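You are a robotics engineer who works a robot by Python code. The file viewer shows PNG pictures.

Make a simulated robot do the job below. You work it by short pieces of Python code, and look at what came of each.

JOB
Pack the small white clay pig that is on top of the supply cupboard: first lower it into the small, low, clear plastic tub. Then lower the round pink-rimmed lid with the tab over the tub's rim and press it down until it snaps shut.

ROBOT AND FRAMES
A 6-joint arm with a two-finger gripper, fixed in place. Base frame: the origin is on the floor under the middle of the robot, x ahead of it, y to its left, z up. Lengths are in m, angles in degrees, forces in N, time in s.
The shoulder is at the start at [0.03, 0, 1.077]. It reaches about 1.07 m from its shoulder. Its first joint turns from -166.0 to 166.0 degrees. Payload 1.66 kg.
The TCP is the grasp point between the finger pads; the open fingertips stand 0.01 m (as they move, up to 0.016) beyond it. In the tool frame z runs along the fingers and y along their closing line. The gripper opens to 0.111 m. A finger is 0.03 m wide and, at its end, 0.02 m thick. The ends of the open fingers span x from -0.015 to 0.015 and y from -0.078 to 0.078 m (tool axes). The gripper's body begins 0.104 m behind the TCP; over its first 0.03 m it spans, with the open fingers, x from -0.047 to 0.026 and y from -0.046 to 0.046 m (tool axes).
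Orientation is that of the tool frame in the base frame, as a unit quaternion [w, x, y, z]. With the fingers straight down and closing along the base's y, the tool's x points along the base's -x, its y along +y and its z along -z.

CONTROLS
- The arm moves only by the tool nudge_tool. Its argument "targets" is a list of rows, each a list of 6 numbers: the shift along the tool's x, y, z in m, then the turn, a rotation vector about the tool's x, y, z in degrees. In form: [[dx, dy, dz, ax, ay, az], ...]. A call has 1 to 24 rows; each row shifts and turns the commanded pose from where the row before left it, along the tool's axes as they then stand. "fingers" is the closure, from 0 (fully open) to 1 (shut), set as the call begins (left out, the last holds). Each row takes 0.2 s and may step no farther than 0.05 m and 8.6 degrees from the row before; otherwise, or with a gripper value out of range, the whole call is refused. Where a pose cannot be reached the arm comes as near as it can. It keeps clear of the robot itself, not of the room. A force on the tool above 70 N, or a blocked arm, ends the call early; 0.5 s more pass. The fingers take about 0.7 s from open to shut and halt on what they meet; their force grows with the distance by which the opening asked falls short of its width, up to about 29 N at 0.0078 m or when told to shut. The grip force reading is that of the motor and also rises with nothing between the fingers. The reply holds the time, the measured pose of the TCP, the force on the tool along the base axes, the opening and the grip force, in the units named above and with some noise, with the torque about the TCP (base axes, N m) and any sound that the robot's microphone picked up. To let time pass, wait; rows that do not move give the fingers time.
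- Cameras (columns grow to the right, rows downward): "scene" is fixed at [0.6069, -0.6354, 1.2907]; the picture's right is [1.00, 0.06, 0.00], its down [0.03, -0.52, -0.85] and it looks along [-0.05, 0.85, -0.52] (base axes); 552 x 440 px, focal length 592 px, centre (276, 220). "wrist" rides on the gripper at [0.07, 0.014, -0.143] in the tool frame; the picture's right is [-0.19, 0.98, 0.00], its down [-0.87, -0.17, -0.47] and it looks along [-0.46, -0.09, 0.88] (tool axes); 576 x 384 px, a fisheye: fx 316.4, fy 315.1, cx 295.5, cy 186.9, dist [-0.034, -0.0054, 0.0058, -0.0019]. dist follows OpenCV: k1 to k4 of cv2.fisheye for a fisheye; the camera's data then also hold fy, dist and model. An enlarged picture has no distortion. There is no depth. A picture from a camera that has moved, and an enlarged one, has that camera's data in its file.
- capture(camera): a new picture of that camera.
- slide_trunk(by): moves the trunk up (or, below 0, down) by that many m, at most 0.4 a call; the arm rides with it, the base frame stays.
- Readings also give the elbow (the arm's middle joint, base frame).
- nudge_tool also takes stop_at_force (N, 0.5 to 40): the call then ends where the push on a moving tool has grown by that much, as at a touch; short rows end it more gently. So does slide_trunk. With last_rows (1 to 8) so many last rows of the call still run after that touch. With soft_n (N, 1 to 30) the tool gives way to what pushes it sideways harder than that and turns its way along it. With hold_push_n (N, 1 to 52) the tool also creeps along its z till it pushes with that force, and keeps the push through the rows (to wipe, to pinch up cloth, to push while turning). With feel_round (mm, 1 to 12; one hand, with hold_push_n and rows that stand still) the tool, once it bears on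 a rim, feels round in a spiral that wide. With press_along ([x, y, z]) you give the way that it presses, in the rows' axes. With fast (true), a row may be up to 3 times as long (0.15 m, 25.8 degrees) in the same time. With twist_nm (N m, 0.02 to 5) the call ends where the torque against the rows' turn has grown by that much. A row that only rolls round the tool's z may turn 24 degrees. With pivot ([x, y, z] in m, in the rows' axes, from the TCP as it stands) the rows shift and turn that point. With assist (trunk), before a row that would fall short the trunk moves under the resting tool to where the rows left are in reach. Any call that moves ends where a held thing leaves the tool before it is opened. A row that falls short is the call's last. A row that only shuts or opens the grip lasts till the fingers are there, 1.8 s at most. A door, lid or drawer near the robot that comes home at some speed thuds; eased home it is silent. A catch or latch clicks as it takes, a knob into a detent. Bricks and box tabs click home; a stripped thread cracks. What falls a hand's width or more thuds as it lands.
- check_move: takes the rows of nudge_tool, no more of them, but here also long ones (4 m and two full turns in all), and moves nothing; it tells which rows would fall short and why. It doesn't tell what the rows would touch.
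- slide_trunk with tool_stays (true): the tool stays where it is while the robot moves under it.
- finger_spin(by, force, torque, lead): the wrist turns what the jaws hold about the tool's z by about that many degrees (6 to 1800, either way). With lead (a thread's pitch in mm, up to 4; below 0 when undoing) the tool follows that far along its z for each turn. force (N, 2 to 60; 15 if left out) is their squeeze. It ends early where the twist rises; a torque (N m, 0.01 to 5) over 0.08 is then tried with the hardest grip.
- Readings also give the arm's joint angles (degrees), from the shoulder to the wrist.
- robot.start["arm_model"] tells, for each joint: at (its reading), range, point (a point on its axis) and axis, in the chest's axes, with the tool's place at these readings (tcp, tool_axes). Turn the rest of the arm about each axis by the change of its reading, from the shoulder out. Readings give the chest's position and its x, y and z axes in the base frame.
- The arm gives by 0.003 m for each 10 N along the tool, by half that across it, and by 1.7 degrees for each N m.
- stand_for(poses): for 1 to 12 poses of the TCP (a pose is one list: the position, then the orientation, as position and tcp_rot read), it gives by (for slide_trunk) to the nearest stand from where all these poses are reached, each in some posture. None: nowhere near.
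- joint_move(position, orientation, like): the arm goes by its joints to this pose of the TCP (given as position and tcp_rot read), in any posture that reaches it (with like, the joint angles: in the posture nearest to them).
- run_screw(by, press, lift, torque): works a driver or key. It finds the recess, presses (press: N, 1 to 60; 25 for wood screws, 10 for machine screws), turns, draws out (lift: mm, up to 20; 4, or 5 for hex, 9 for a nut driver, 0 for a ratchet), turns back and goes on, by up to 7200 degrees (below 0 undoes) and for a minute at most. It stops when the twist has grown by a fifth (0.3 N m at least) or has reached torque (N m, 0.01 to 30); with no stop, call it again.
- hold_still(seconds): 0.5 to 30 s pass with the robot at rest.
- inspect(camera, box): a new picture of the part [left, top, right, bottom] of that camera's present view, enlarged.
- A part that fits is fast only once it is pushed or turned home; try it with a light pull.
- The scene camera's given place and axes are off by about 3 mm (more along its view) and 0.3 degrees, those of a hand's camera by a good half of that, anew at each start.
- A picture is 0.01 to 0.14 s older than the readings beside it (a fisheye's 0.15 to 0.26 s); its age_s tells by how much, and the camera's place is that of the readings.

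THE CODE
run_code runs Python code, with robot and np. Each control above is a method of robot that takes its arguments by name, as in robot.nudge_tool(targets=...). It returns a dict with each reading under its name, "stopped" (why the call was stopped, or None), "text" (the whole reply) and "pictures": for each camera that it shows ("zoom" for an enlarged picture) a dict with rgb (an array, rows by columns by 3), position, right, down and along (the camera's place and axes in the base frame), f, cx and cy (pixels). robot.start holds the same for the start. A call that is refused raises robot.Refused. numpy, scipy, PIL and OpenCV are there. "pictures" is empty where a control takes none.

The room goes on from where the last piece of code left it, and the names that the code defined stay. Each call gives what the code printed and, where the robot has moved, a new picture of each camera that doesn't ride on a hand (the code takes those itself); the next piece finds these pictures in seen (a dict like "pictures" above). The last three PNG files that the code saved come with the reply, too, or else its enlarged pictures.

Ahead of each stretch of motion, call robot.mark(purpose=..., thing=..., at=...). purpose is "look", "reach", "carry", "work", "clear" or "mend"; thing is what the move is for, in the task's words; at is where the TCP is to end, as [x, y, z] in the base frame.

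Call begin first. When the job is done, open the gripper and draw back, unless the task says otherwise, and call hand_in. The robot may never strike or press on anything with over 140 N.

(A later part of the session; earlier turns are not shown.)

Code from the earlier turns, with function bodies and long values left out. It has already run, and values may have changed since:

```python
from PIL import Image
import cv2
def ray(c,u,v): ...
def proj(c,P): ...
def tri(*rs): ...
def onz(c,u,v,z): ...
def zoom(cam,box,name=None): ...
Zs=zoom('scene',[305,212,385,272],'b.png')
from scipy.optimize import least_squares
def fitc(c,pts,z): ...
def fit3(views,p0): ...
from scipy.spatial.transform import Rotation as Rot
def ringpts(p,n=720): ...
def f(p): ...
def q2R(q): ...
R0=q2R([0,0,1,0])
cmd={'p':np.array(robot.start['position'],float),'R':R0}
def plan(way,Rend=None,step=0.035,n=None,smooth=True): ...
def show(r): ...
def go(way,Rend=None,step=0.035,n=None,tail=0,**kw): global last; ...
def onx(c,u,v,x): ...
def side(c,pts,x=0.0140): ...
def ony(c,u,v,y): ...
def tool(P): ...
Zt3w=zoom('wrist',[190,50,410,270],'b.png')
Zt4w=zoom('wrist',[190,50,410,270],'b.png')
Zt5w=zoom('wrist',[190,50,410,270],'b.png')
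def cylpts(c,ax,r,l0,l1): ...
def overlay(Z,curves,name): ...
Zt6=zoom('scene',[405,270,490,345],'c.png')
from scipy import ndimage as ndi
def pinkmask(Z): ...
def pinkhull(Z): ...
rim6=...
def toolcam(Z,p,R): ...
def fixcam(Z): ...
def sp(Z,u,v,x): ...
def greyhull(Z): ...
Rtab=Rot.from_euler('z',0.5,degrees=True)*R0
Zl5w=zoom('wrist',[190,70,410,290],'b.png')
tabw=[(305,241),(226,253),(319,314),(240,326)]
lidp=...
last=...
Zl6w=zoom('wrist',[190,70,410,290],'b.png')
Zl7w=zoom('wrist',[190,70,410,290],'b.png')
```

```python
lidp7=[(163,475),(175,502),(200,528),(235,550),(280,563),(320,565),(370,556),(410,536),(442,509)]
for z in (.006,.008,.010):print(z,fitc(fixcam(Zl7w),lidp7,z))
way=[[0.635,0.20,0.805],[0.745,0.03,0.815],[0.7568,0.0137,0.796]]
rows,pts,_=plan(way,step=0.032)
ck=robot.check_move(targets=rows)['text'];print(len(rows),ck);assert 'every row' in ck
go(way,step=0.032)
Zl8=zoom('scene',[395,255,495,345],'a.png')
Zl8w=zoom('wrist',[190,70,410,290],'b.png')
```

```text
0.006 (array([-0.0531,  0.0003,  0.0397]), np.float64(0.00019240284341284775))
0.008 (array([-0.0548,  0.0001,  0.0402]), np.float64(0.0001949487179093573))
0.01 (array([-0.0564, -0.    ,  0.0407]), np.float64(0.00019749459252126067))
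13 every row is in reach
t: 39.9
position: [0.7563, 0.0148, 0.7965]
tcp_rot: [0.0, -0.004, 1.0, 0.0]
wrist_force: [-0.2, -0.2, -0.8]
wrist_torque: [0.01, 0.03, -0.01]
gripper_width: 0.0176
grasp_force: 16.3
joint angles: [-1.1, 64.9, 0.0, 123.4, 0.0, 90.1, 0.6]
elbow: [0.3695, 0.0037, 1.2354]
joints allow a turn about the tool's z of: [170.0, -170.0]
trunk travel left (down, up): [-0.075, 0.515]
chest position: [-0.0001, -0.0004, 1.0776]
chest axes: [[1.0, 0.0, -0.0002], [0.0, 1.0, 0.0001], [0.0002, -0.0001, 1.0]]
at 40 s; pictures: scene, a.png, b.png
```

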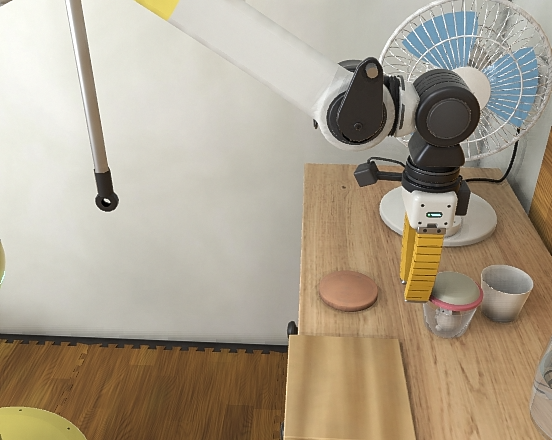

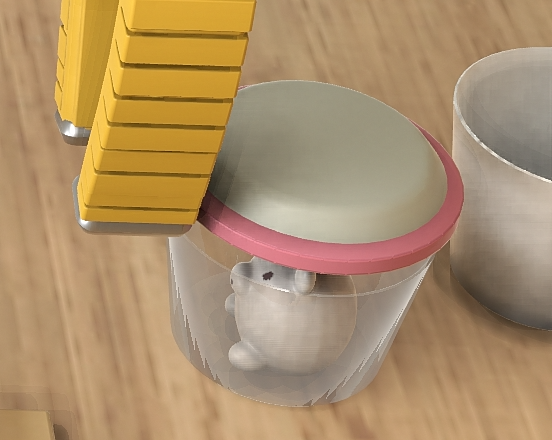

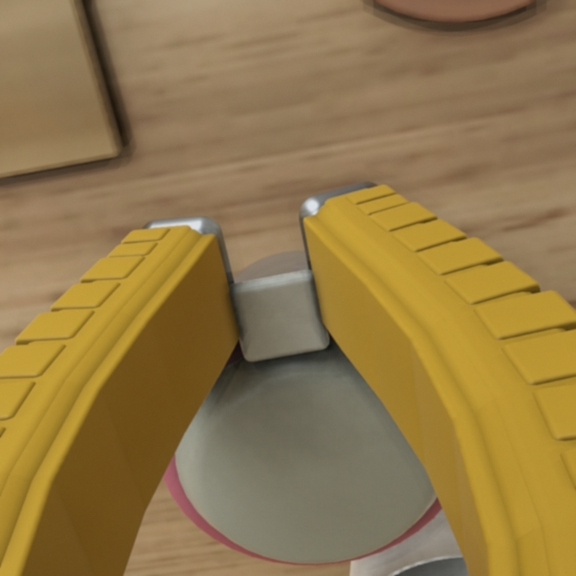

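```python
tcp=np.array(last['position']);Rt=q2R(last['tcp_rot'])
def ortho(Z,x0,x1,y0,y1,z,res=0.00025):
    X,Y=np.meshgrid(np.arange(x0,x1,res),np.arange(y0,y1,res),indexing='ij')
    uv=proj(Z,np.c_[X.ravel(),Y.ravel(),np.full(X.size,z)]).reshape(*X.shape,2).astype(np.float32)
    return cv2.remap(Z['rgb'],uv[...,0],uv[...,1],cv2.INTER_LINEAR)
def shift(Za_,Zb_,box,z=0.723,m=0.006,res=0.00025):
    A=ortho(Za_,*box,z);B=ortho(Zb_,box[0]-m,box[1]+m,box[2]-m,box[3]+m,z)
    hp=lambda I:(lambda g:(ndi.gaussian_filter(g,1)-ndi.gaussian_filter(g,8)).astype(np.float32))(I.astype(float).mean(2))
    R=cv2.matchTemplate(hp(B),hp(A),cv2.TM_CCOEFF_NORMED);i,j=np.unravel_index(R.argmax(),R.shape)
    return np.array([i*res-m,j*res-m]),R.max()
for box in [(0.725,0.755,-0.01,0.03),(0.725,0.755,0.03,0.07),(0.74,0.765,-0.04,-0.005),(0.74,0.765,0.045,0.08)]:
    print(box,shift(Zt5w,Zl8w,box),shift(Zt5w,Zt4w,box))
Image.fromarray(np.hstack([ortho(Zt5w,.70,.87,-.06,.09,.723),ortho(Zl8w,.70,.87,-.06,.09,.723)])).save('a.png')
def refine(Z,c,r,z,angs,w=0.002):
    g=ndi.gaussian_filter(Z['rgb'].astype(float),(1,1,0));out=[]
    for a in np.radians(angs):
        rr=np.linspace(r-w,r+w,41);P=np.c_[c[0]+rr*np.cos(a),c[1]+rr*np.sin(a),np.full(41,z)]
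        uv=proj(Z,P);v=np.stack([ndi.map_coordinates(g[...,k],[uv[:,1],uv[:,0]],order=1) for k in range(3)],1)
        d=np.linalg.norm(np.gradient(v,axis=0),axis=1);out.append(uv[d[2:-2].argmax()+2])
    return np.array(out)
rim5=[(152,280),(165,245),(195,205),(230,175),(265,157),(300,152),(345,163),(390,187),(430,222),(452,258),(205,424),(250,443),(300,451),(345,446),(385,431)]
f5=fitc(Zt5w,rim5,.7722);print('tub wrist',f5)
p5=refine(Zt5w,f5[0][:2],f5[0][2],.7722,list(range(115,245,6))+list(range(-25,22,4)),.001);f5=fitc(Zt5w,p5,.7722);print(f5)
t=np.linspace(0,2*np.pi,100)
circ=lambda c,r,z:np.c_[c[0]+r*np.cos(t),c[1]+r*np.sin(t),np.full(100,z)]
overlay(Zt5w,[circ(f5[0],f5[0][2],.7722)],'b.png')
Zl8z=zoom('scene',[420,265,490,321],'c.png')
```

```text
(0.725, 0.755, -0.01, 0.03) (array([-0.0053,  0.001 ]), np.float32(0.1330935)) (array([-0.0003, -0.0013]), np.float32(0.98030794))
(0.725, 0.755, 0.03, 0.07) (array([ 0.001 , -0.0023]), np.float32(0.18573998)) (array([-0.0005, -0.0003]), np.float32(0.9796973))
(0.74, 0.765, -0.04, -0.005) (array([0.0015, 0.    ]), np.float32(0.38756278)) (array([-0.0003, -0.001 ]), np.float32(0.89628726))
(0.74, 0.765, 0.045, 0.08) (array([0.0015, 0.0003]), np.float32(0.24487834)) (array([-0.0007, -0.001 ]), np.float32(0.9843898))
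tub wrist (array([0.8102, 0.0147, 0.038 ]), np.float64(0.001706174792442644))
(array([0.8105, 0.0148, 0.0376]), np.float64(0.0011637997332169595))
at 40 s; pictures: a.png, b.png, c.png
```

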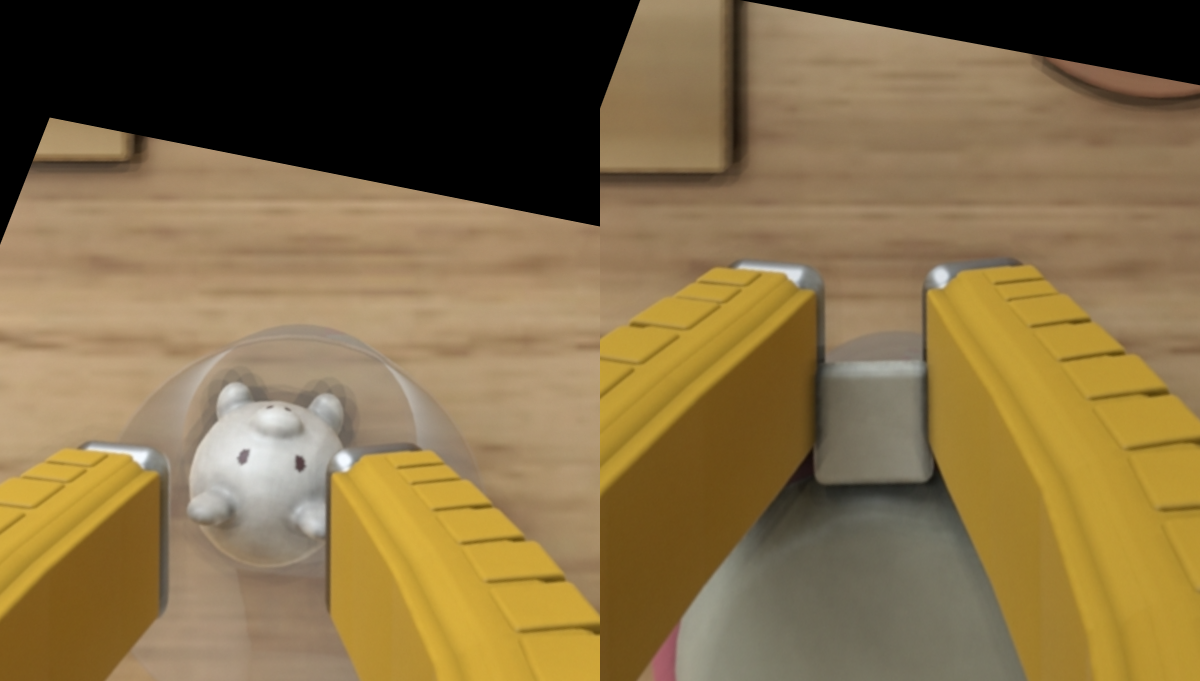

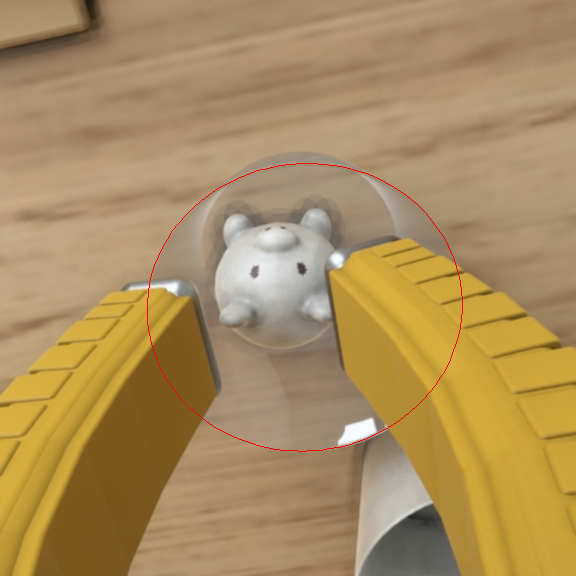

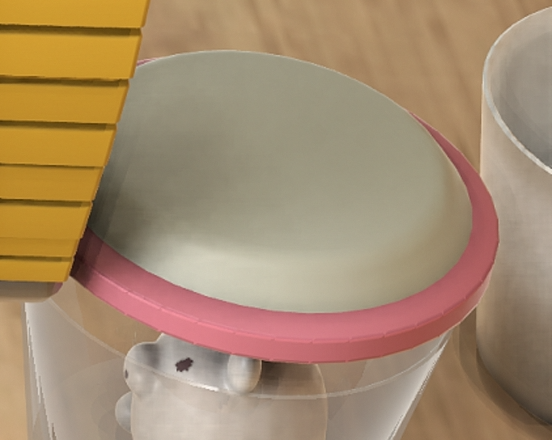

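```python
for box in [(0.747,0.762,-0.02,0.03),(0.752,0.762,0.0,0.06),(0.745,0.762,-0.02,0.02)]:
    print(box,shift(Zt5w,Zl8w,box),shift(Zt3w,Zl8w,box),shift(Zt4w,Zl8w,box))
for z in (.787,.789,.791):print('lid wrist',z,fitc(Zl8w,lidp7,z))
print('lid at grip',fitc(Zl6w,lidp7,.729))
lt=[(80,258),(130,295),(200,325),(290,340),(360,335),(420,314),(470,278),(495,235),(495,200),(478,165),(450,138),(415,114)]
lb=[(78,285),(130,320),(200,348),(290,362),(360,358),(420,339),(465,305)]
for z in (.792,.794,.796):print('lid scene',z,fitc(Zl8z,lt,z),fitc(Zl8z,lb,z-.005))
f6=fitc(Zt6,rim6,.7777);p6=refine(Zt6,f6[0][:2],f6[0][2],.7777,range(0,360,8),.001)
for z in (.7757,.7777,.7797):print('tub scene',z,fitc(Zt6,p6,z))
base6=[(136,310),(160,350),(203,382),(273,399),(333,394),(373,368)]
for z in (.727,.729,.731):print('tub base scene',z,fitc(Zt6,base6,z))
print(toolcam(Zl8w,tcp,Rt)['position'])
```

```text
(0.747, 0.762, -0.02, 0.03) (array([ 0.0013, -0.0007]), np.float32(0.9566439)) (array([ 0.0015, -0.0013]), np.float32(0.9440098)) (array([0.0015, 0.0005]), np.float32(0.9438965))
(0.752, 0.762, 0.0, 0.06) (array([ 0.0013, -0.0007]), np.float32(0.9473703)) (array([ 0.0015, -0.0013]), np.float32(0.95335823)) (array([0.0017, 0.0005]), np.float32(0.9604381))
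(0.745, 0.762, -0.02, 0.02) (array([ 0.0013, -0.0005]), np.float32(0.9471331)) (array([ 0.0015, -0.001 ]), np.float32(0.93335813)) (array([0.0015, 0.0005]), np.float32(0.93728477))
lid wrist 0.787 (array([0.8125, 0.0156, 0.0401]), np.float64(0.00019416852388615125))
lid wrist 0.789 (array([0.8109, 0.0158, 0.0396]), np.float64(0.00019162871319432923))
lid wrist 0.791 (array([0.8092, 0.016 , 0.0391]), np.float64(0.00018908890260118522))
lid at grip (array([0.6807, 0.2193, 0.0398]), np.float64(0.00019060338027836882))
lid scene 0.792 (array([0.806 , 0.0172, 0.0404]), np.float64(0.0011254644050247495)) (array([0.8057, 0.0147, 0.0383]), np.float64(0.00019626711848586692))
lid scene 0.794 (array([0.8052, 0.0145, 0.0402]), np.float64(0.0011209508118423736)) (array([0.8049, 0.0121, 0.0382]), np.float64(0.00019548781677434374))
lid scene 0.796 (array([0.8044, 0.0119, 0.0401]), np.float64(0.00111643721866303)) (array([0.8041, 0.0095, 0.038 ]), np.float64(0.0001947085151682501))
tub scene 0.7757 (array([0.806 , 0.0185, 0.0377]), np.float64(0.0009983635640533547))
tub scene 0.7777 (array([0.8052, 0.0159, 0.0375]), np.float64(0.0009944864239924411))
tub scene 0.7797 (array([0.8045, 0.0134, 0.0374]), np.float64(0.000990609283969622))
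tub base scene 0.727 (array([0.8058, 0.0194, 0.0291]), np.float64(0.0003749198187831572))
tub base scene 0.729 (array([0.8051, 0.0171, 0.029 ]), np.float64(0.0003735896082817415))
tub base scene 0.731 (array([0.8044, 0.0148, 0.0289]), np.float64(0.0003722593978337345))
[ 0.0682  0.0143 -0.1434]
at 40 s; pictures: none, as the robot has not moved
```

```python
robot.mark(purpose='carry',thing='round pink-rimmed lid with the tab',at=[0.7563,0.0121,0.784])
go([cmd['p']+[-0.0005,-0.0016,-0.006]],n=3)
Zl9w=zoom('wrist',[190,70,410,290]);Zl9z=zoom('scene',[420,268,490,324],'a.png')
sh=shift(Zt5w,Zl9w,(0.747,0.762,-0.02,0.03));print(sh)
zz=np.linspace(.775,.795,41);ff=[fitc(Zl9w,lidp7,z)[0] for z in zz];k=int(np.argmin([abs(f_[2]-.0396) for f_ in ff]))
print('lid',zz[k],ff[k],'tub',np.array([0.8100,0.0148])+sh[0])
```

```text
t: 40.9
position: [0.7567, 0.013, 0.7902]
tcp_rot: [0.0, -0.004, 1.0, -0.001]
wrist_force: [-0.8, -0.6, -0.9]
wrist_torque: [0.0, 0.02, 0.0]
gripper_width: 0.0176
grasp_force: 17.0
joint angles: [-1.0, 65.3, 0.0, 124.0, -0.1, 90.1, 0.5]
elbow: [0.3694, 0.0074, 1.2304]
joints allow a turn about the tool's z of: [170.0, -170.0]
trunk travel left (down, up): [-0.075, 0.515]
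chest position: [-0.0002, -0.0003, 1.0776]
chest axes: [[1.0, 0.0, -0.0001], [0.0, 1.0, 0.0], [0.0001, 0.0, 1.0]]
(array([-0.001 , -0.0003]), np.float32(0.9011522))
lid 0.7825 [0.8101 0.0125 0.0396] tub [0.809  0.0146]
at 41 s; pictures: scene, a.png
```

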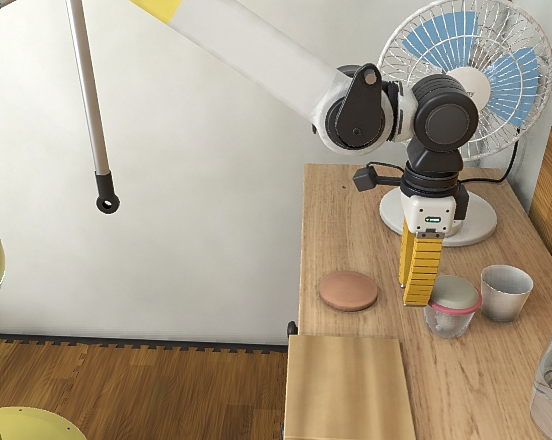

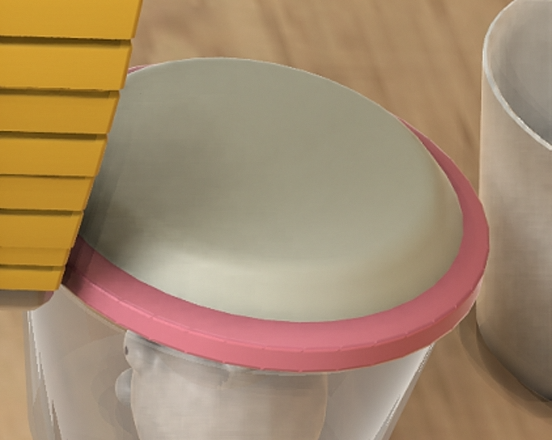

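```python
for Z in (Zt5w,Zl8w,Zl9w): print(Z['position'],Z['along'],Z['right'])
print('board',shift(Zt5w,Zl8w,(0.735,0.745,-0.04,-0.018),z=.7296,m=.004),shift(Zt5w,Zl9w,(0.735,0.745,-0.04,-0.018),z=.7296,m=.004),shift(Zl8w,Zl9w,(0.715,0.745,-0.04,-0.018),z=.7296,m=.004))
print('grain',shift(Zl8w,Zl9w,(0.715,0.755,-0.01,0.06)))
Image.fromarray(np.hstack([ortho(Z,.72,.81,-.04,.05,.724,.0002) for Z in (Zt5w,Zl8w,Zl9w)])).save('a.png')
Image.fromarray(np.hstack([Zl8w['rgb'],Zl9w['rgb']])).save('b.png')
```

```text
[0.7363 0.0221 0.9313] [ 0.4662 -0.0909 -0.88  ] [0.1942 0.981  0.0016]
[0.688  0.0286 0.9399] [ 0.4632 -0.0858 -0.8821] [ 0.1821  0.9833 -0.0001]
[0.6873 0.0254 0.9337] [ 0.4623 -0.0868 -0.8825] [ 0.1787  0.9839 -0.0031]
board (array([ 0.0015, -0.0005]), np.float32(0.96247745)) (array([-0.0005, -0.0003]), np.float32(0.96040565)) (array([-0.002,  0.   ]), np.float32(0.9765095))
grain (array([-0.002 ,  0.0013]), np.float32(0.4946792))
at 41 s; pictures: a.png, b.png
```

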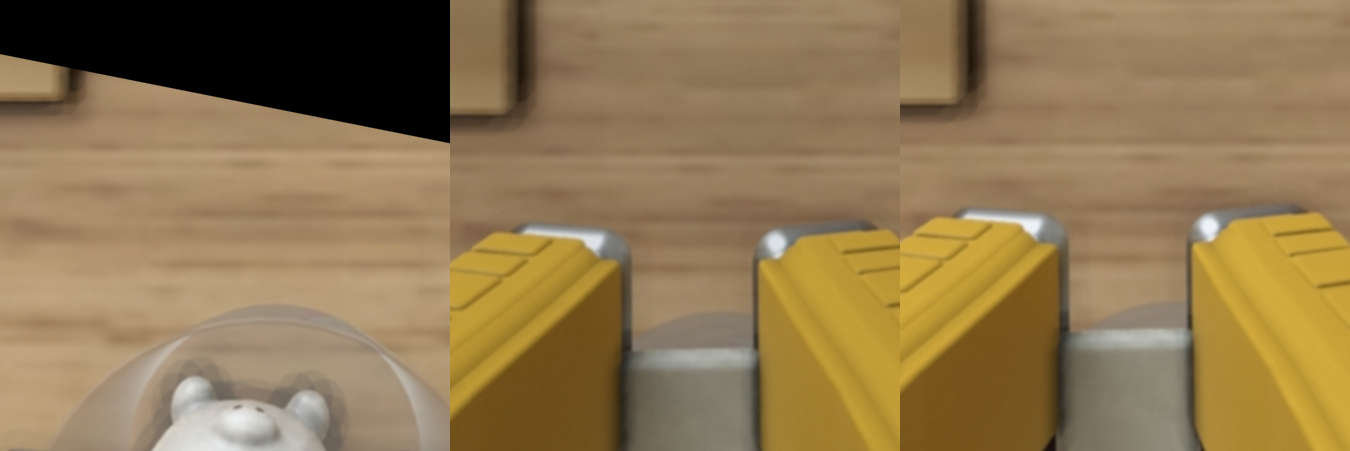

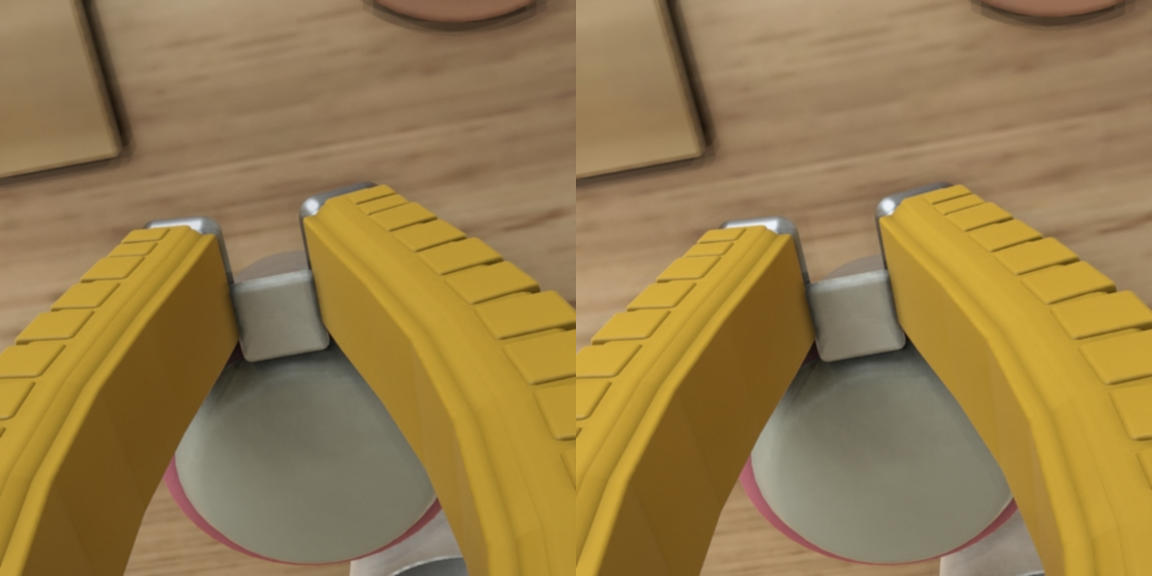

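```python
def fitfix(c,pts,z,r):
    P=np.array([onz(c,u,v,z)[:2] for u,v in pts])
    s=least_squares(lambda p:np.linalg.norm(P-p,axis=1)-r,P.mean(0)+[0,.01]);return s.x,np.abs(s.fun).max()
def lidsil(Z):
    H=pinkmask(Z);H=ndi.binary_opening(H,iterations=1)
    lab,n=ndi.label(H);sz=ndi.sum(H,lab,range(1,n+1));H=lab==(1+np.argmax(sz))
    pts=np.argwhere(H)[:,::-1].astype(np.int32);return cv2.convexHull(pts)[:,0].astype(float)
def silfit(Z,H,ztop,h=0.005,r=None,c0=None):
    def f(p):
        rr=p[2] if r is None else r
        Q=np.vstack([proj(Z,circ(p,rr,ztop)),proj(Z,circ(p,rr,ztop-h))]).astype(np.float32)
        hull=cv2.convexHull(Q)
        return [cv2.pointPolygonTest(hull,(float(u),float(v)),True) for u,v in H]
    s=least_squares(f,[*c0,.0396],diff_step=None,x_scale=.001,jac=lambda p:np.array([(np.array(f(p+d))-np.array(f(p-d)))/2e-4 for d in np.eye(3)*1e-4]).T,loss='soft_l1');return s.x,np.abs(s.fun).mean()
for n,Z,zs,c0 in (('table',Zs,(.732,.7345),(.675,.217)),('8',Zl8z,(.791,.793,.795),(.805,.015)),('9',Zl9z,(.786,.788,.790),(.805,.013))):
    H=lidsil(Z)
    for z in zs: print(n,z,silfit(Z,H,z,c0=c0))
# true camera motion between the two wrist views, from the table plane
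def resid(d,Z1,Z2):
    c=dict(Z2);c['position']=np.array(Z1['position'])+d[:3]
    R=Rot.from_rotvec(d[3:])
    for k in ('right','down','along'):c[k]=R.apply(Z1[k])
    out=[]
    for box,z in (((0.70,0.745,-0.02,0.06),.723),((0.70,0.742,-0.045,-0.022),.7296),((0.725,0.755,0.05,0.11),.723)):
        hp=lambda I:(lambda g:(ndi.gaussian_filter(g,1.5)-ndi.gaussian_filter(g,8)))(I.astype(float).mean(2))
        out.append((hp(ortho(Z1,*box,z,.0004))-hp(ortho(c,*box,z,.0004))).ravel())
    return np.concatenate(out)
from scipy.optimize import minimize
o=minimize(lambda x:np.mean(np.minimum(np.abs(resid(np.r_[x*1e-3,0,0,0],Zl8w,Zl9w)),10)),[0,-2.5,-5.5],method='Nelder-Mead',options={'initial_simplex':np.array([0,-2.5,-5.5])+np.vstack([np.zeros(3),np.eye(3)]),'xatol':.05});print(o.x,o.fun)
```

```text
table 0.732 (array([0.676 , 0.2209, 0.039 ]), np.float64(1.3859107274866818))
table 0.7345 (array([0.6757, 0.217 , 0.0388]), np.float64(1.3810314286475476))
8 0.791 (array([0.8072, 0.0168, 0.0388]), np.float64(4.264134864181709))
8 0.793 (array([0.8064, 0.0142, 0.0386]), np.float64(4.264265655994605))
8 0.795 (array([0.8056, 0.0116, 0.0385]), np.float64(4.264343624867041))
9 0.786 (array([0.806 , 0.0145, 0.0388]), np.float64(3.4441885804784453))
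9 0.788 (array([0.8052, 0.0119, 0.0387]), np.float64(3.4454463833367908))
9 0.79 (array([0.8044, 0.0093, 0.0385]), np.float64(3.4466659780575917))
[-0.5859 -1.2922  3.431 ] 1.656566905471926
at 41 s; pictures: none, as the robot has not moved
```

```python
def resid(d,Z1,Z2,boxes):
    c=dict(Z2);c['position']=np.array(Z1['position'])+d[:3]
    R=Rot.from_rotvec(d[3:])
    for k in ('right','down','along'):c[k]=R.apply(Z1[k])
    out=[]
    for box,z in boxes:
        hp=lambda I:(lambda g:(ndi.gaussian_filter(g,1.5)-ndi.gaussian_filter(g,8)))(I.astype(float).mean(2))
        out.append((hp(ortho(Z1,*box,z,.0004))-hp(ortho(c,*box,z,.0004))).ravel())
    return np.concatenate(out)
BX=(((0.722,0.757,-0.015,0.045),.723),((0.712,0.745,-0.05,-0.022),.7296),((0.732,0.757,0.045,0.085),.723))
x0=np.array([0,-2.5,-5.5])
o=minimize(lambda x:np.mean(np.minimum(np.abs(resid(np.r_[x*1e-3,0,0,0],Zl8w,Zl9w,BX)),10)),x0,method='Nelder-Mead',options={'initial_simplex':x0+np.vstack([np.zeros(3),np.eye(3)]),'xatol':.05});print(o.x,o.fun)
x0=np.r_[o.x,0]
o=minimize(lambda x:np.mean(np.minimum(np.abs(resid(np.r_[x[:3]*1e-3,0,0,x[3]*2e-3],Zl8w,Zl9w,BX)),10)),x0,method='Nelder-Mead',options={'initial_simplex':x0+np.vstack([np.zeros(4),np.eye(4)]),'xatol':.05});print(o.x,o.fun)
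Zl9z2=zoom('scene',[410,268,500,345],'a.png')
```

```text
[ 1.6423 -4.0193 -7.6542] 0.375435297982487
[ 1.5961 -4.0231 -7.5507  0.4062] 0.36533934371048493
at 41 s; pictures: a.png
```

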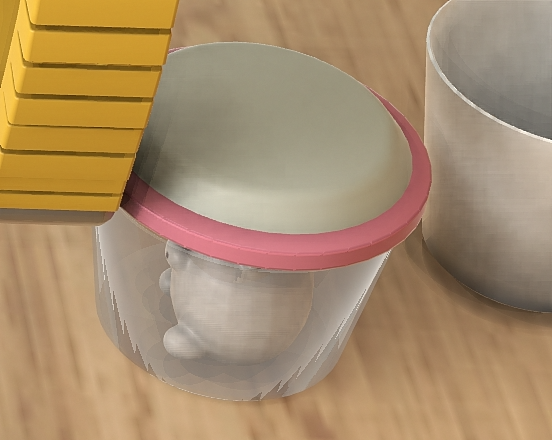

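```python
Zl10w=zoom('wrist',[190,70,410,290],'b.png')
print(Zl10w['position'],Zl10w['age_s'],np.abs(Zl10w['rgb'].astype(float)-Zl9w['rgb']).mean())
x0=np.zeros(3)
o=minimize(lambda x:np.mean(np.minimum(np.abs(resid(np.r_[x*1e-3,0,0,0],Zl9w,Zl10w,BX)),10)),x0,method='Nelder-Mead',options={'initial_simplex':x0+np.vstack([np.zeros(3),np.eye(3)]),'xatol':.05});print(o.x,o.fun)
print('grain',shift(Zt5w,Zl10w,(0.747,0.760,-0.02,0.03)),'board',shift(Zt5w,Zl10w,(0.735,0.745,-0.04,-0.018),z=.7296,m=.004))
zz=np.linspace(.775,.795,41);ff=[fitc(Zl10w,lidp7,z)[0] for z in zz];k=int(np.argmin([abs(f_[2]-.0396) for f_ in ff]));print(zz[k],ff[k])
Zbase=zoom('wrist',[265,150,325,210],'c.png')
Zl10z=zoom('scene',[420,268,490,324],'a.png');print(np.abs(Zl10z['rgb'].astype(float)-Zl9z['rgb']).mean())
for z in (.786,.788):print(z,silfit(Zl10z,lidsil(Zl10z),z,c0=(.805,.013)))
```

```text
[0.6873 0.0254 0.9337] 0.258 7.1607540428883745
[-0.0183  0.0282  0.0801] 0.2517076871732387
grain (array([-0.001 , -0.0003]), np.float32(0.9531462)) board (array([-0.0005, -0.0003]), np.float32(0.96058303))
0.7825 [0.8101 0.0125 0.0396]
0.8519954984628898
0.786 (array([0.8061, 0.0144, 0.0388]), np.float64(3.165003725211321))
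0.788 (array([0.8053, 0.0118, 0.0386]), np.float64(3.1670443873277154))
at 41 s; pictures: b.png, c.png, a.png
```

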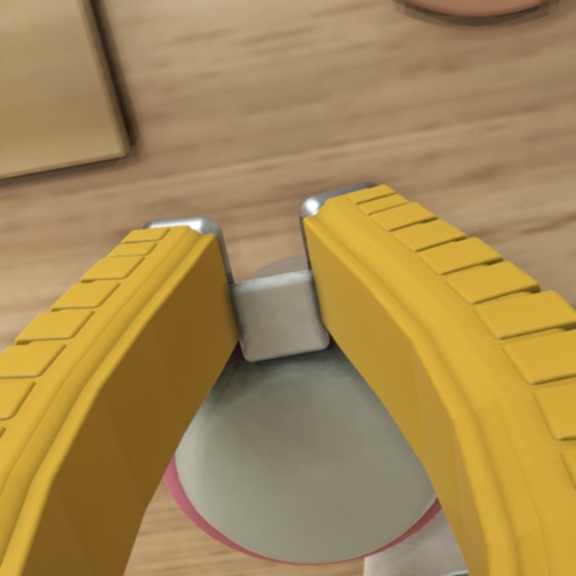

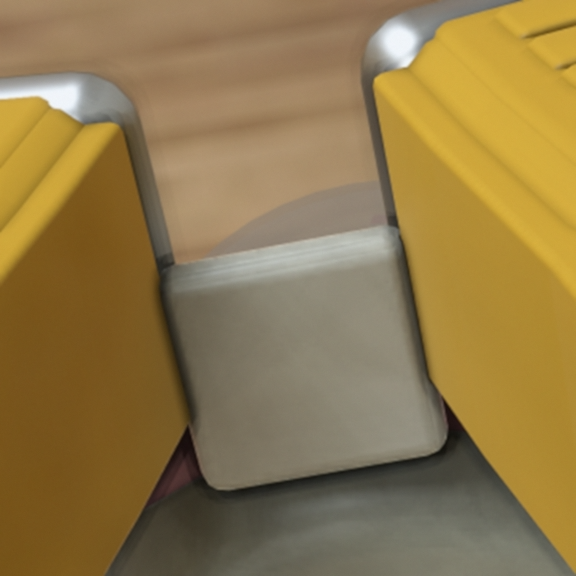

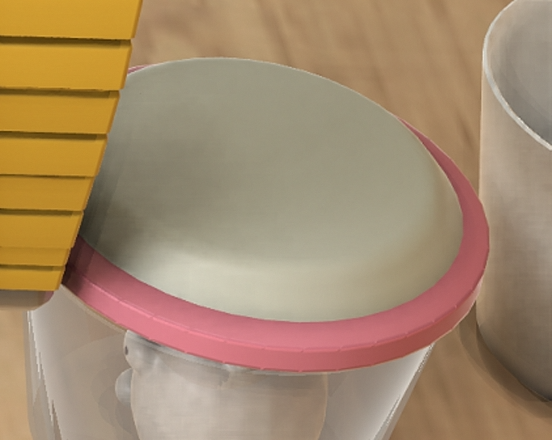

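```python
arc=[(220,248),(245,228),(280,207),(320,191),(355,183),(380,183)]
print('base arc now',fitfix(Zbase,arc,.724,.029))
print('base arc then',fitfix(Zt5w,[(240,167),(262,157),(280,153),(300,152),(325,155),(345,162)],.724,.029))
def offset():
    zoom('scene',[420,268,490,324]);Zs_=zoom('scene',[420,268,490,324],'a.png')
    Z=zoom('wrist',[190,70,410,290],'b.png')
    g=shift(Zt5w,Z,(0.747,0.760,-0.02,0.03));b=shift(Zt5w,Z,(0.735,0.745,-0.04,-0.018),z=.7296,m=.004)
    zz=np.linspace(.765,.795,61);ff=[fitc(Z,lidp7,z)[0] for z in zz];k=int(np.argmin([abs(f_[2]-.0396) for f_ in ff]))
    off=ff[k][:2]-(np.array([0.8100,0.0148])+(g[0]+b[0])/2)
    print('shift',g,b,'lid',zz[k],ff[k],'OFFSET',off)
    for z in (.780,.782,.784,.786):print(z,silfit(Zs_,lidsil(Zs_),z,c0=(.805,.013))[0][:2]-[.8052,.0159])
    return Z,Zs_
go([cmd['p']+[-0.0007,0.0015,-0.002]],n=2)
Zl11w,Zl11z=offset()
```

```text
base arc now (array([0.8094, 0.0149]), np.float64(0.00024895132258590316))
base arc then (array([0.7556, 0.0228]), np.float64(0.004030641592949389))
t: 41.5
position: [0.7546, 0.014, 0.7882]
tcp_rot: [0.0, -0.004, 1.0, 0.0]
wrist_force: [-0.5, -0.6, 0.2]
wrist_torque: [0.01, -0.01, 0.0]
gripper_width: 0.0176
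grasp_force: 15.5
joint angles: [-1.1, 65.3, 0.0, 124.3, -0.1, 90.0, 0.6]
elbow: [0.3699, 0.007, 1.2348]
joints allow a turn about the tool's z of: [170.0, -170.0]
trunk travel left (down, up): [-0.075, 0.515]
chest position: [-0.0004, -0.0002, 1.0776]
chest axes: [[1.0, 0.0, 0.0001], [0.0, 1.0, -0.0001], [-0.0001, 0.0001, 1.0]]
shift (array([-0.0023,  0.0017]), np.float32(0.9450248)) (array([-0.002 ,  0.0015]), np.float32(0.95782274)) lid 0.782 [0.8086 0.0143 0.0396] OFFSET [ 0.0007 -0.0021]
0.78 [0.0018 0.0055]
0.782 [0.001  0.0029]
0.784 [0.0002 0.0004]
0.786 [-0.0006 -0.0022]
at 42 s; pictures: scene, a.png, b.png
```

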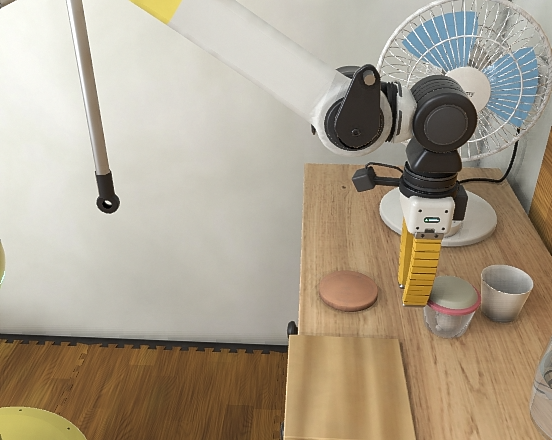

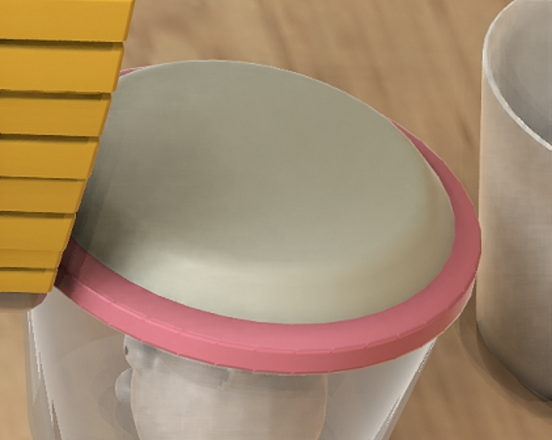

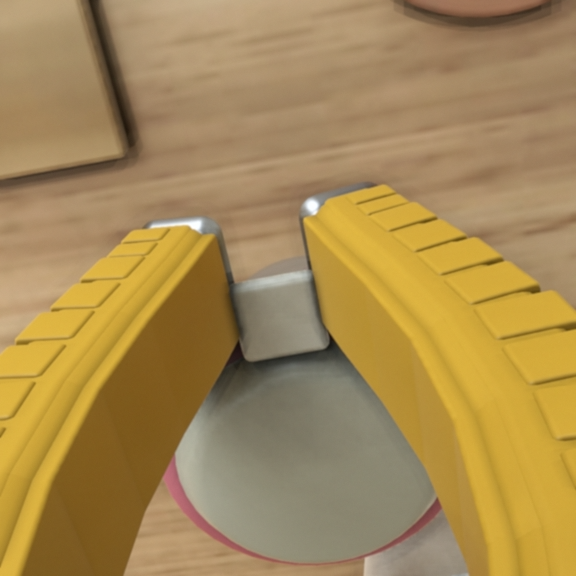

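```python
Ri=cmd['R'].inv()
rows=[[*map(float,Ri.apply([0,0.0006,-0.0003])),0,0,0]]*3
last=robot.nudge_tool(targets=rows);print(last['text']);cmd['p']=cmd['p']+[0,0.0018,-0.0009]
Zl12w,Zl12z=offset()
```

```text
t: 42.4
position: [0.7561, 0.0163, 0.7871]
tcp_rot: [-0.001, -0.005, 1.0, 0.0]
wrist_force: [0.0, 0.2, 0.4]
wrist_torque: [-0.01, 0.01, -0.03]
gripper_width: 0.0176
grasp_force: 15.8
joint angles: [-1.3, 65.5, 0.0, 124.4, -0.1, 90.1, 0.7]
elbow: [0.3698, 0.0072, 1.2329]
joints allow a turn about the tool's z of: [170.0, -170.0]
trunk travel left (down, up): [-0.075, 0.515]
chest position: [-0.0003, -0.0002, 1.0776]
chest axes: [[1.0, 0.0, 0.0], [0.0, 1.0, -0.0001], [0.0, 0.0001, 1.0]]
shift (array([-0.001 ,  0.0017]), np.float32(0.82330734)) (array([-0.0005,  0.0005]), np.float32(0.95685905)) lid 0.7805 [0.8086 0.0157 0.0397] OFFSET [-0.0007 -0.0002]
0.78 [0.0009 0.0054]
0.782 [0.0001 0.0028]
0.784 [-0.0007  0.0003]
0.786 [-0.0014 -0.0023]
at 42 s; pictures: scene, a.png, b.png
```

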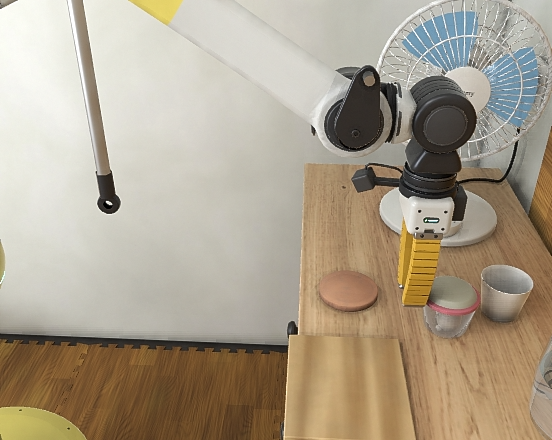

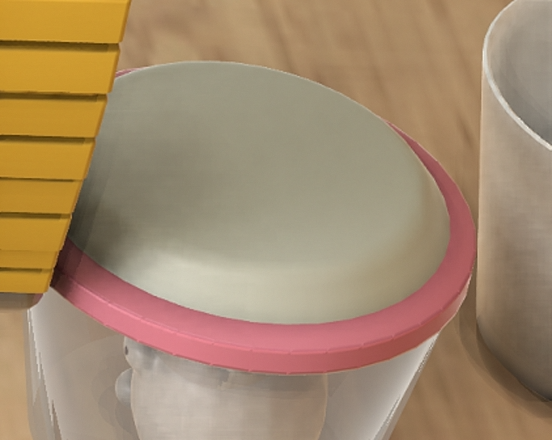

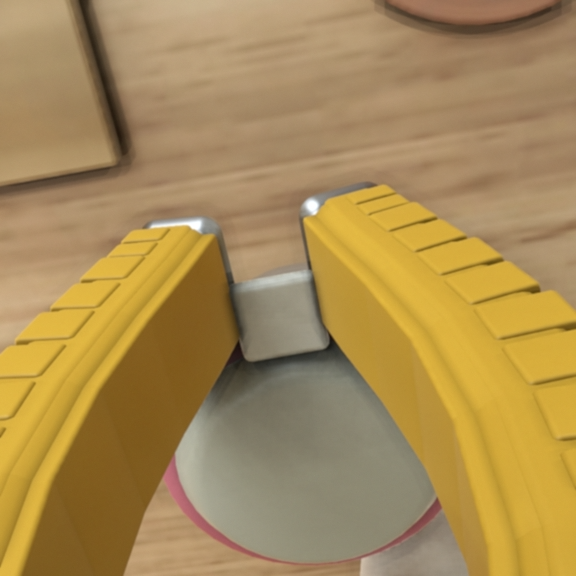

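```python
rows=[[*map(float,Ri.apply([0.0003,0,-0.0006])),0,0,0]]*2+[[*map(float,Ri.apply([0,0,-0.0007])),0,0,0]]*12
last=robot.nudge_tool(targets=rows,stop_at_force=2.2);print(last['text']);cmd['p']=np.array(last['position'])
Zl13w,Zl13z=offset()
Zl13=zoom('scene',[400,265,500,345],'c.png')
```

```text
t: 45.4
position: [0.757, 0.0157, 0.7803]
tcp_rot: [-0.001, -0.005, 1.0, 0.0]
wrist_force: [0.5, -0.2, 0.6]
wrist_torque: [-0.02, 0.02, 0.03]
gripper_width: 0.0176
grasp_force: 16.5
joint angles: [-1.3, 66.3, 0.0, 124.8, -0.1, 90.1, 0.7]
elbow: [0.3705, 0.0043, 1.2266]
joints allow a turn about the tool's z of: [170.0, -170.0]
trunk travel left (down, up): [-0.075, 0.515]
chest position: [-0.0003, -0.0003, 1.0776]
chest axes: [[1.0, 0.0, 0.0], [0.0, 1.0, 0.0], [0.0, 0.0, 1.0]]
stopped in row 13: the force on the tool changed by as much as was asked; the commanded pose now lies on the row's line, as far along as the tool got
shift (array([-0.0015,  0.0013]), np.float32(0.7161322)) (array([-0.0013, -0.0003]), np.float32(0.9534102)) lid 0.7735000000000001 [0.8088 0.0158 0.0396] OFFSET [0.0002 0.0005]
0.78 [-0.001   0.0015]
0.782 [-0.0018 -0.001 ]
0.784 [-0.0026 -0.0036]
0.786 [-0.0033 -0.0061]
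at 45 s; pictures: scene, a.png, b.png, c.png
```

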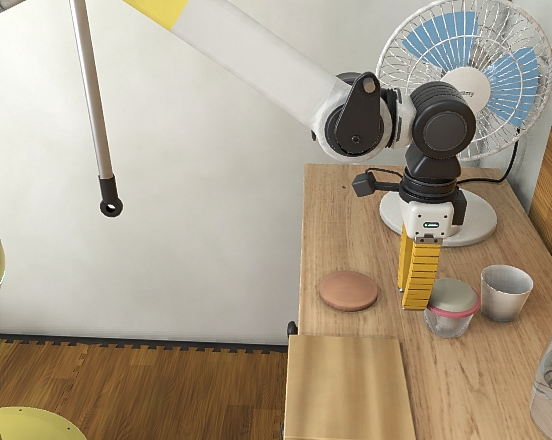

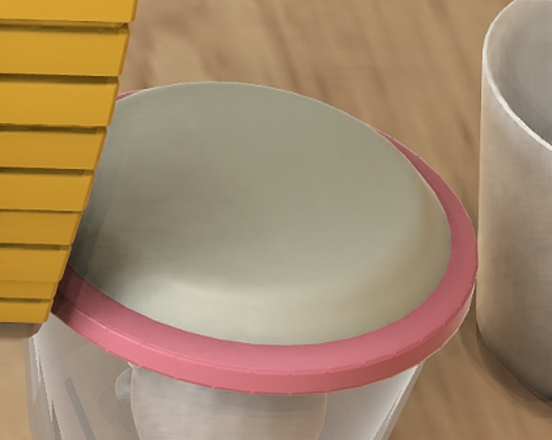

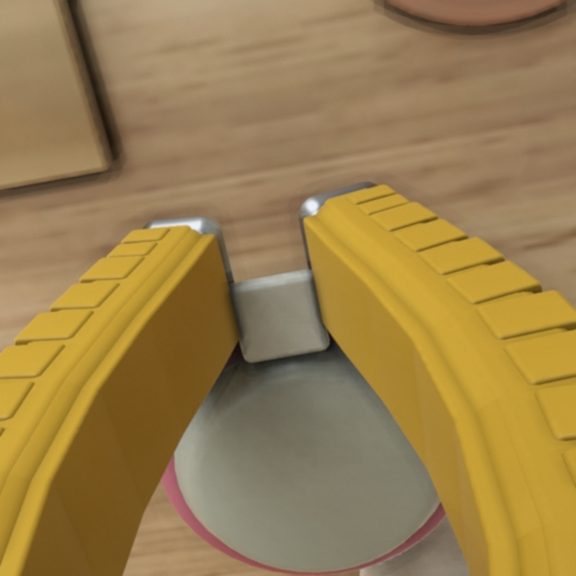

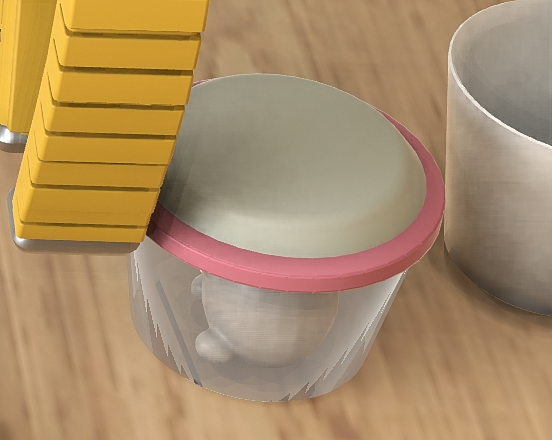

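```python
Zt7=zoom('scene',[405,270,490,345],'a.png')
ZR=zoom('scene',[458,283,490,325],'b.png')
ZL=zoom('scene',[418,288,458,328],'c.png')
def basefit(Z,c0):
    p=refine(Z,c0,.029,.729,range(-165,-30,5),.0015);return fitfix(Z,p,.729,.029)
print('base before',basefit(Zt6,(.8051,.0171)),'now',basefit(Zt7,(.8051,.0171)))
Zl14w=zoom('wrist',[190,90,410,310])
print(lidsil(Zl14w))
```

```text
base before (array([0.8055, 0.0173]), np.float64(0.0009247734697629649)) now (array([0.8056, 0.0172]), np.float64(0.001421559398358651))
[[241. 498.]
 [240. 499.]
 [237. 498.]
 [232. 496.]
 [230. 495.]
 [221. 490.]
 [214. 486.]
 [198. 474.]
 [188. 464.]
 [181. 456.]
 [174. 446.]
 [172. 443.]
 [170. 439.]
 [165. 428.]
 [163. 423.]
 [163. 420.]
 [164. 417.]
 [167. 411.]
 [171. 404.]
 [172. 403.]
 [173. 404.]]
at 45 s; pictures: a.png, b.png, c.png
```

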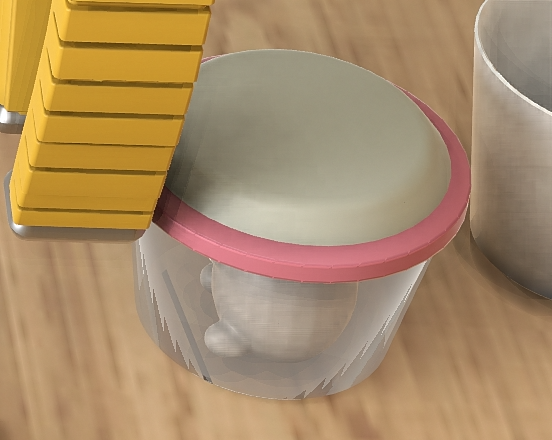

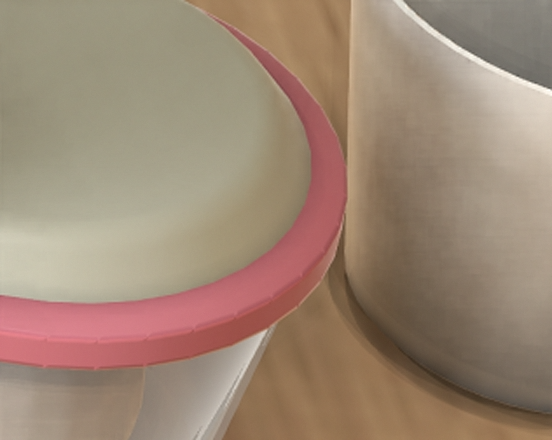

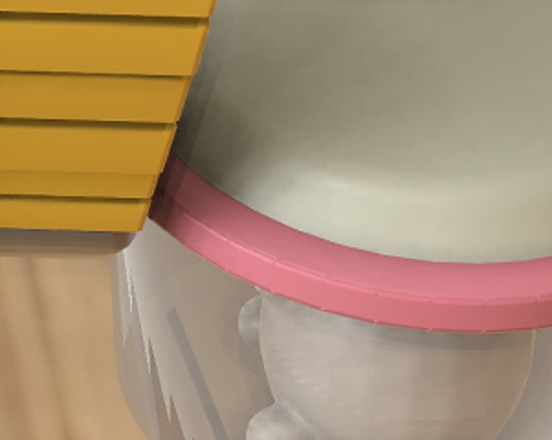

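```python
robot.mark(purpose='clear',thing='round pink-rimmed lid with the tab',at=[0.757,0.0157,0.805])
last=robot.nudge_tool(targets=[[0]*6]*2,fingers=0.72);print(last['text'])
Zt8=zoom('scene',[405,270,490,345],'a.png')
Zl15z=zoom('scene',[420,268,490,324],'c.png')
Zl15w=zoom('wrist',[190,90,410,310],'b.png')
for z in (.778,.780,.782,.784):print(z,silfit(Zl15z,lidsil(Zl15z),z,c0=(.805,.013))[0][:2]-[.8052,.0159])
```

```text
t: 46.4
position: [0.757, 0.0157, 0.7803]
tcp_rot: [-0.001, -0.005, 1.0, 0.0]
wrist_force: [0.2, 0.0, -0.2]
mean force: [-0.11, 0.12, 0.28]
wrist_torque: [-0.02, 0.01, -0.01]
gripper_width: 0.0318
grasp_force: 2.1
joint angles: [-1.3, 66.3, 0.0, 124.8, -0.1, 90.1, 0.7]
elbow: [0.3705, 0.0043, 1.2266]
joints allow a turn about the tool's z of: [170.0, -170.0]
trunk travel left (down, up): [-0.075, 0.515]
chest position: [-0.0003, -0.0003, 1.0776]
chest axes: [[1.0, 0.0, 0.0], [0.0, 1.0, 0.0], [0.0, 0.0, 1.0]]
heard: snap
0.778 [0.0008 0.0007]
0.78 [ 0.     -0.0018]
0.782 [-0.0008 -0.0043]
0.784 [-0.0015 -0.0069]
at 46 s; pictures: scene, a.png, c.png, b.png
```

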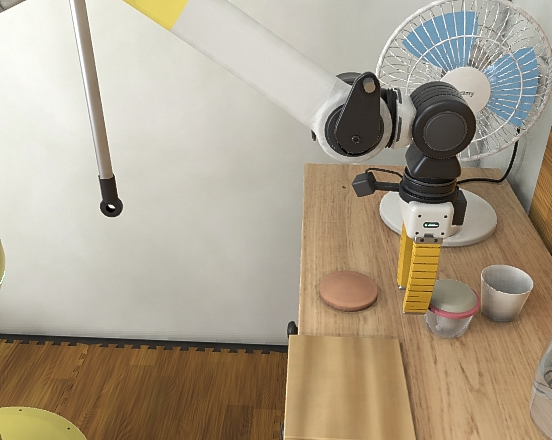

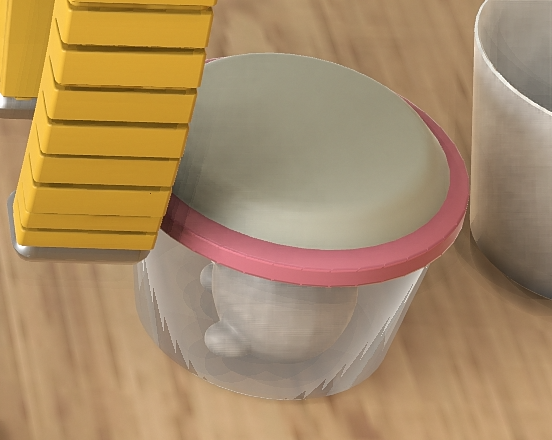

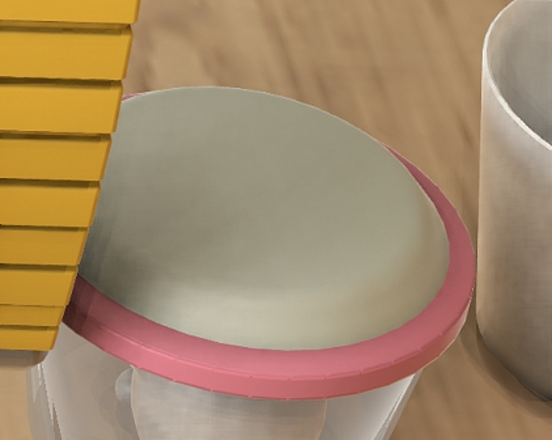

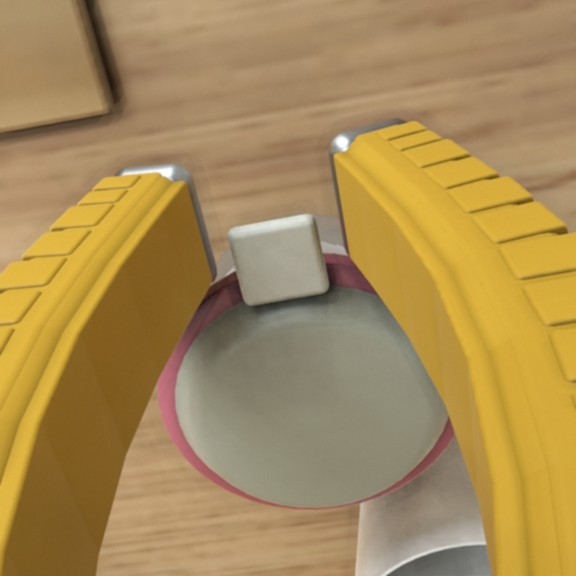

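```python
go([cmd['p']+[0,0,0.018]],n=2)
robot.mark(purpose='work',thing='round pink-rimmed lid with the tab',at=[0.8095,0.0150,0.794])
go([[0.765,0.0155,0.815],[0.8095,0.015,0.817],[0.8095,0.015,0.803]],R0,n=7,fingers=0.97)
Zt9=zoom('scene',[405,260,495,345],'a.png')
Zl16w=zoom('wrist',[190,70,410,290],'b.png')
```

```text
t: 47.2
position: [0.7568, 0.0161, 0.8]
tcp_rot: [-0.001, -0.004, 1.0, 0.0]
wrist_force: [0.4, -0.8, 0.6]
wrist_torque: [0.0, -0.02, 0.0]
gripper_width: 0.0318
grasp_force: 1.6
joint angles: [-1.3, 64.5, 0.0, 123.1, -0.1, 90.1, 0.7]
elbow: [0.3656, 0.0066, 1.2397]
joints allow a turn about the tool's z of: [170.0, -170.0]
trunk travel left (down, up): [-0.075, 0.515]
chest position: [-0.0003, -0.0003, 1.0776]
chest axes: [[1.0, 0.0, 0.0], [0.0, 1.0, 0.0], [0.0, 0.0, 1.0]]
t: 48.9
position: [0.8093, 0.0147, 0.804]
tcp_rot: [0.001, -0.002, 1.0, -0.001]
wrist_force: [0.6, 0.4, -0.2]
wrist_torque: [-0.01, -0.01, 0.02]
gripper_width: 0.0053
grasp_force: 3.0
joint angles: [-1.1, 73.3, 0.0, 112.4, 0.0, 89.9, 1.0]
elbow: [0.3866, 0.0054, 1.1846]
joints allow a turn about the tool's z of: [170.0, -170.0]
trunk travel left (down, up): [-0.075, 0.515]
chest position: [-0.0002, -0.0003, 1.0776]
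chest axes: [[1.0, 0.0, -0.0001], [0.0, 1.0, 0.0], [0.0001, 0.0, 1.0]]
at 49 s; pictures: scene, a.png, b.png
```

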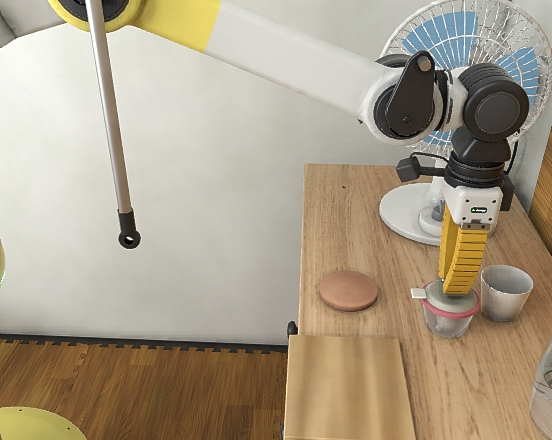

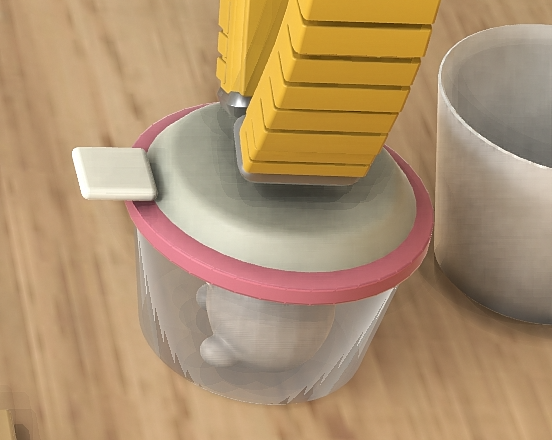

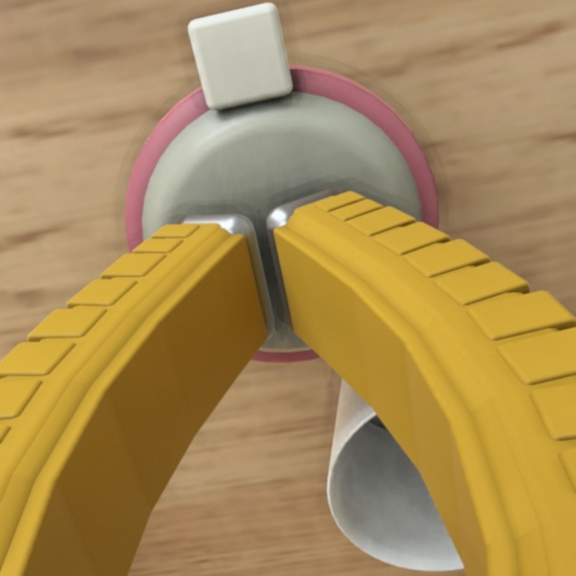

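```python
rows=[[0,0,0.003,0,0,0]]*2+[[0,0,0.0014,0,0,0]]*13
last=robot.nudge_tool(targets=rows,stop_at_force=30);print(last['text']);cmd['p']=np.array(last['position'])
Zt10=zoom('scene',[405,260,495,345],'a.png')
Zl17w=zoom('wrist',[190,70,410,290],'b.png')
```

```text
t: 52.2
position: [0.8087, 0.015, 0.7909]
tcp_rot: [0.003, -0.001, 1.0, -0.001]
wrist_force: [0.0, -0.4, 23.3]
wrist_torque: [0.01, -0.02, 0.0]
gripper_width: 0.0007
grasp_force: 23.1
joint angles: [-1.1, 75.0, 0.0, 113.4, -0.1, 89.8, 1.1]
elbow: [0.3937, 0.007, 1.176]
joints allow a turn about the tool's z of: [170.0, -170.0]
trunk travel left (down, up): [-0.075, 0.515]
chest position: [-0.0027, -0.0001, 1.0778]
chest axes: [[1.0, 0.0, 0.0019], [0.0, 1.0, 0.0], [-0.0019, 0.0, 1.0]]
at 52 s; pictures: scene, a.png, b.png
```

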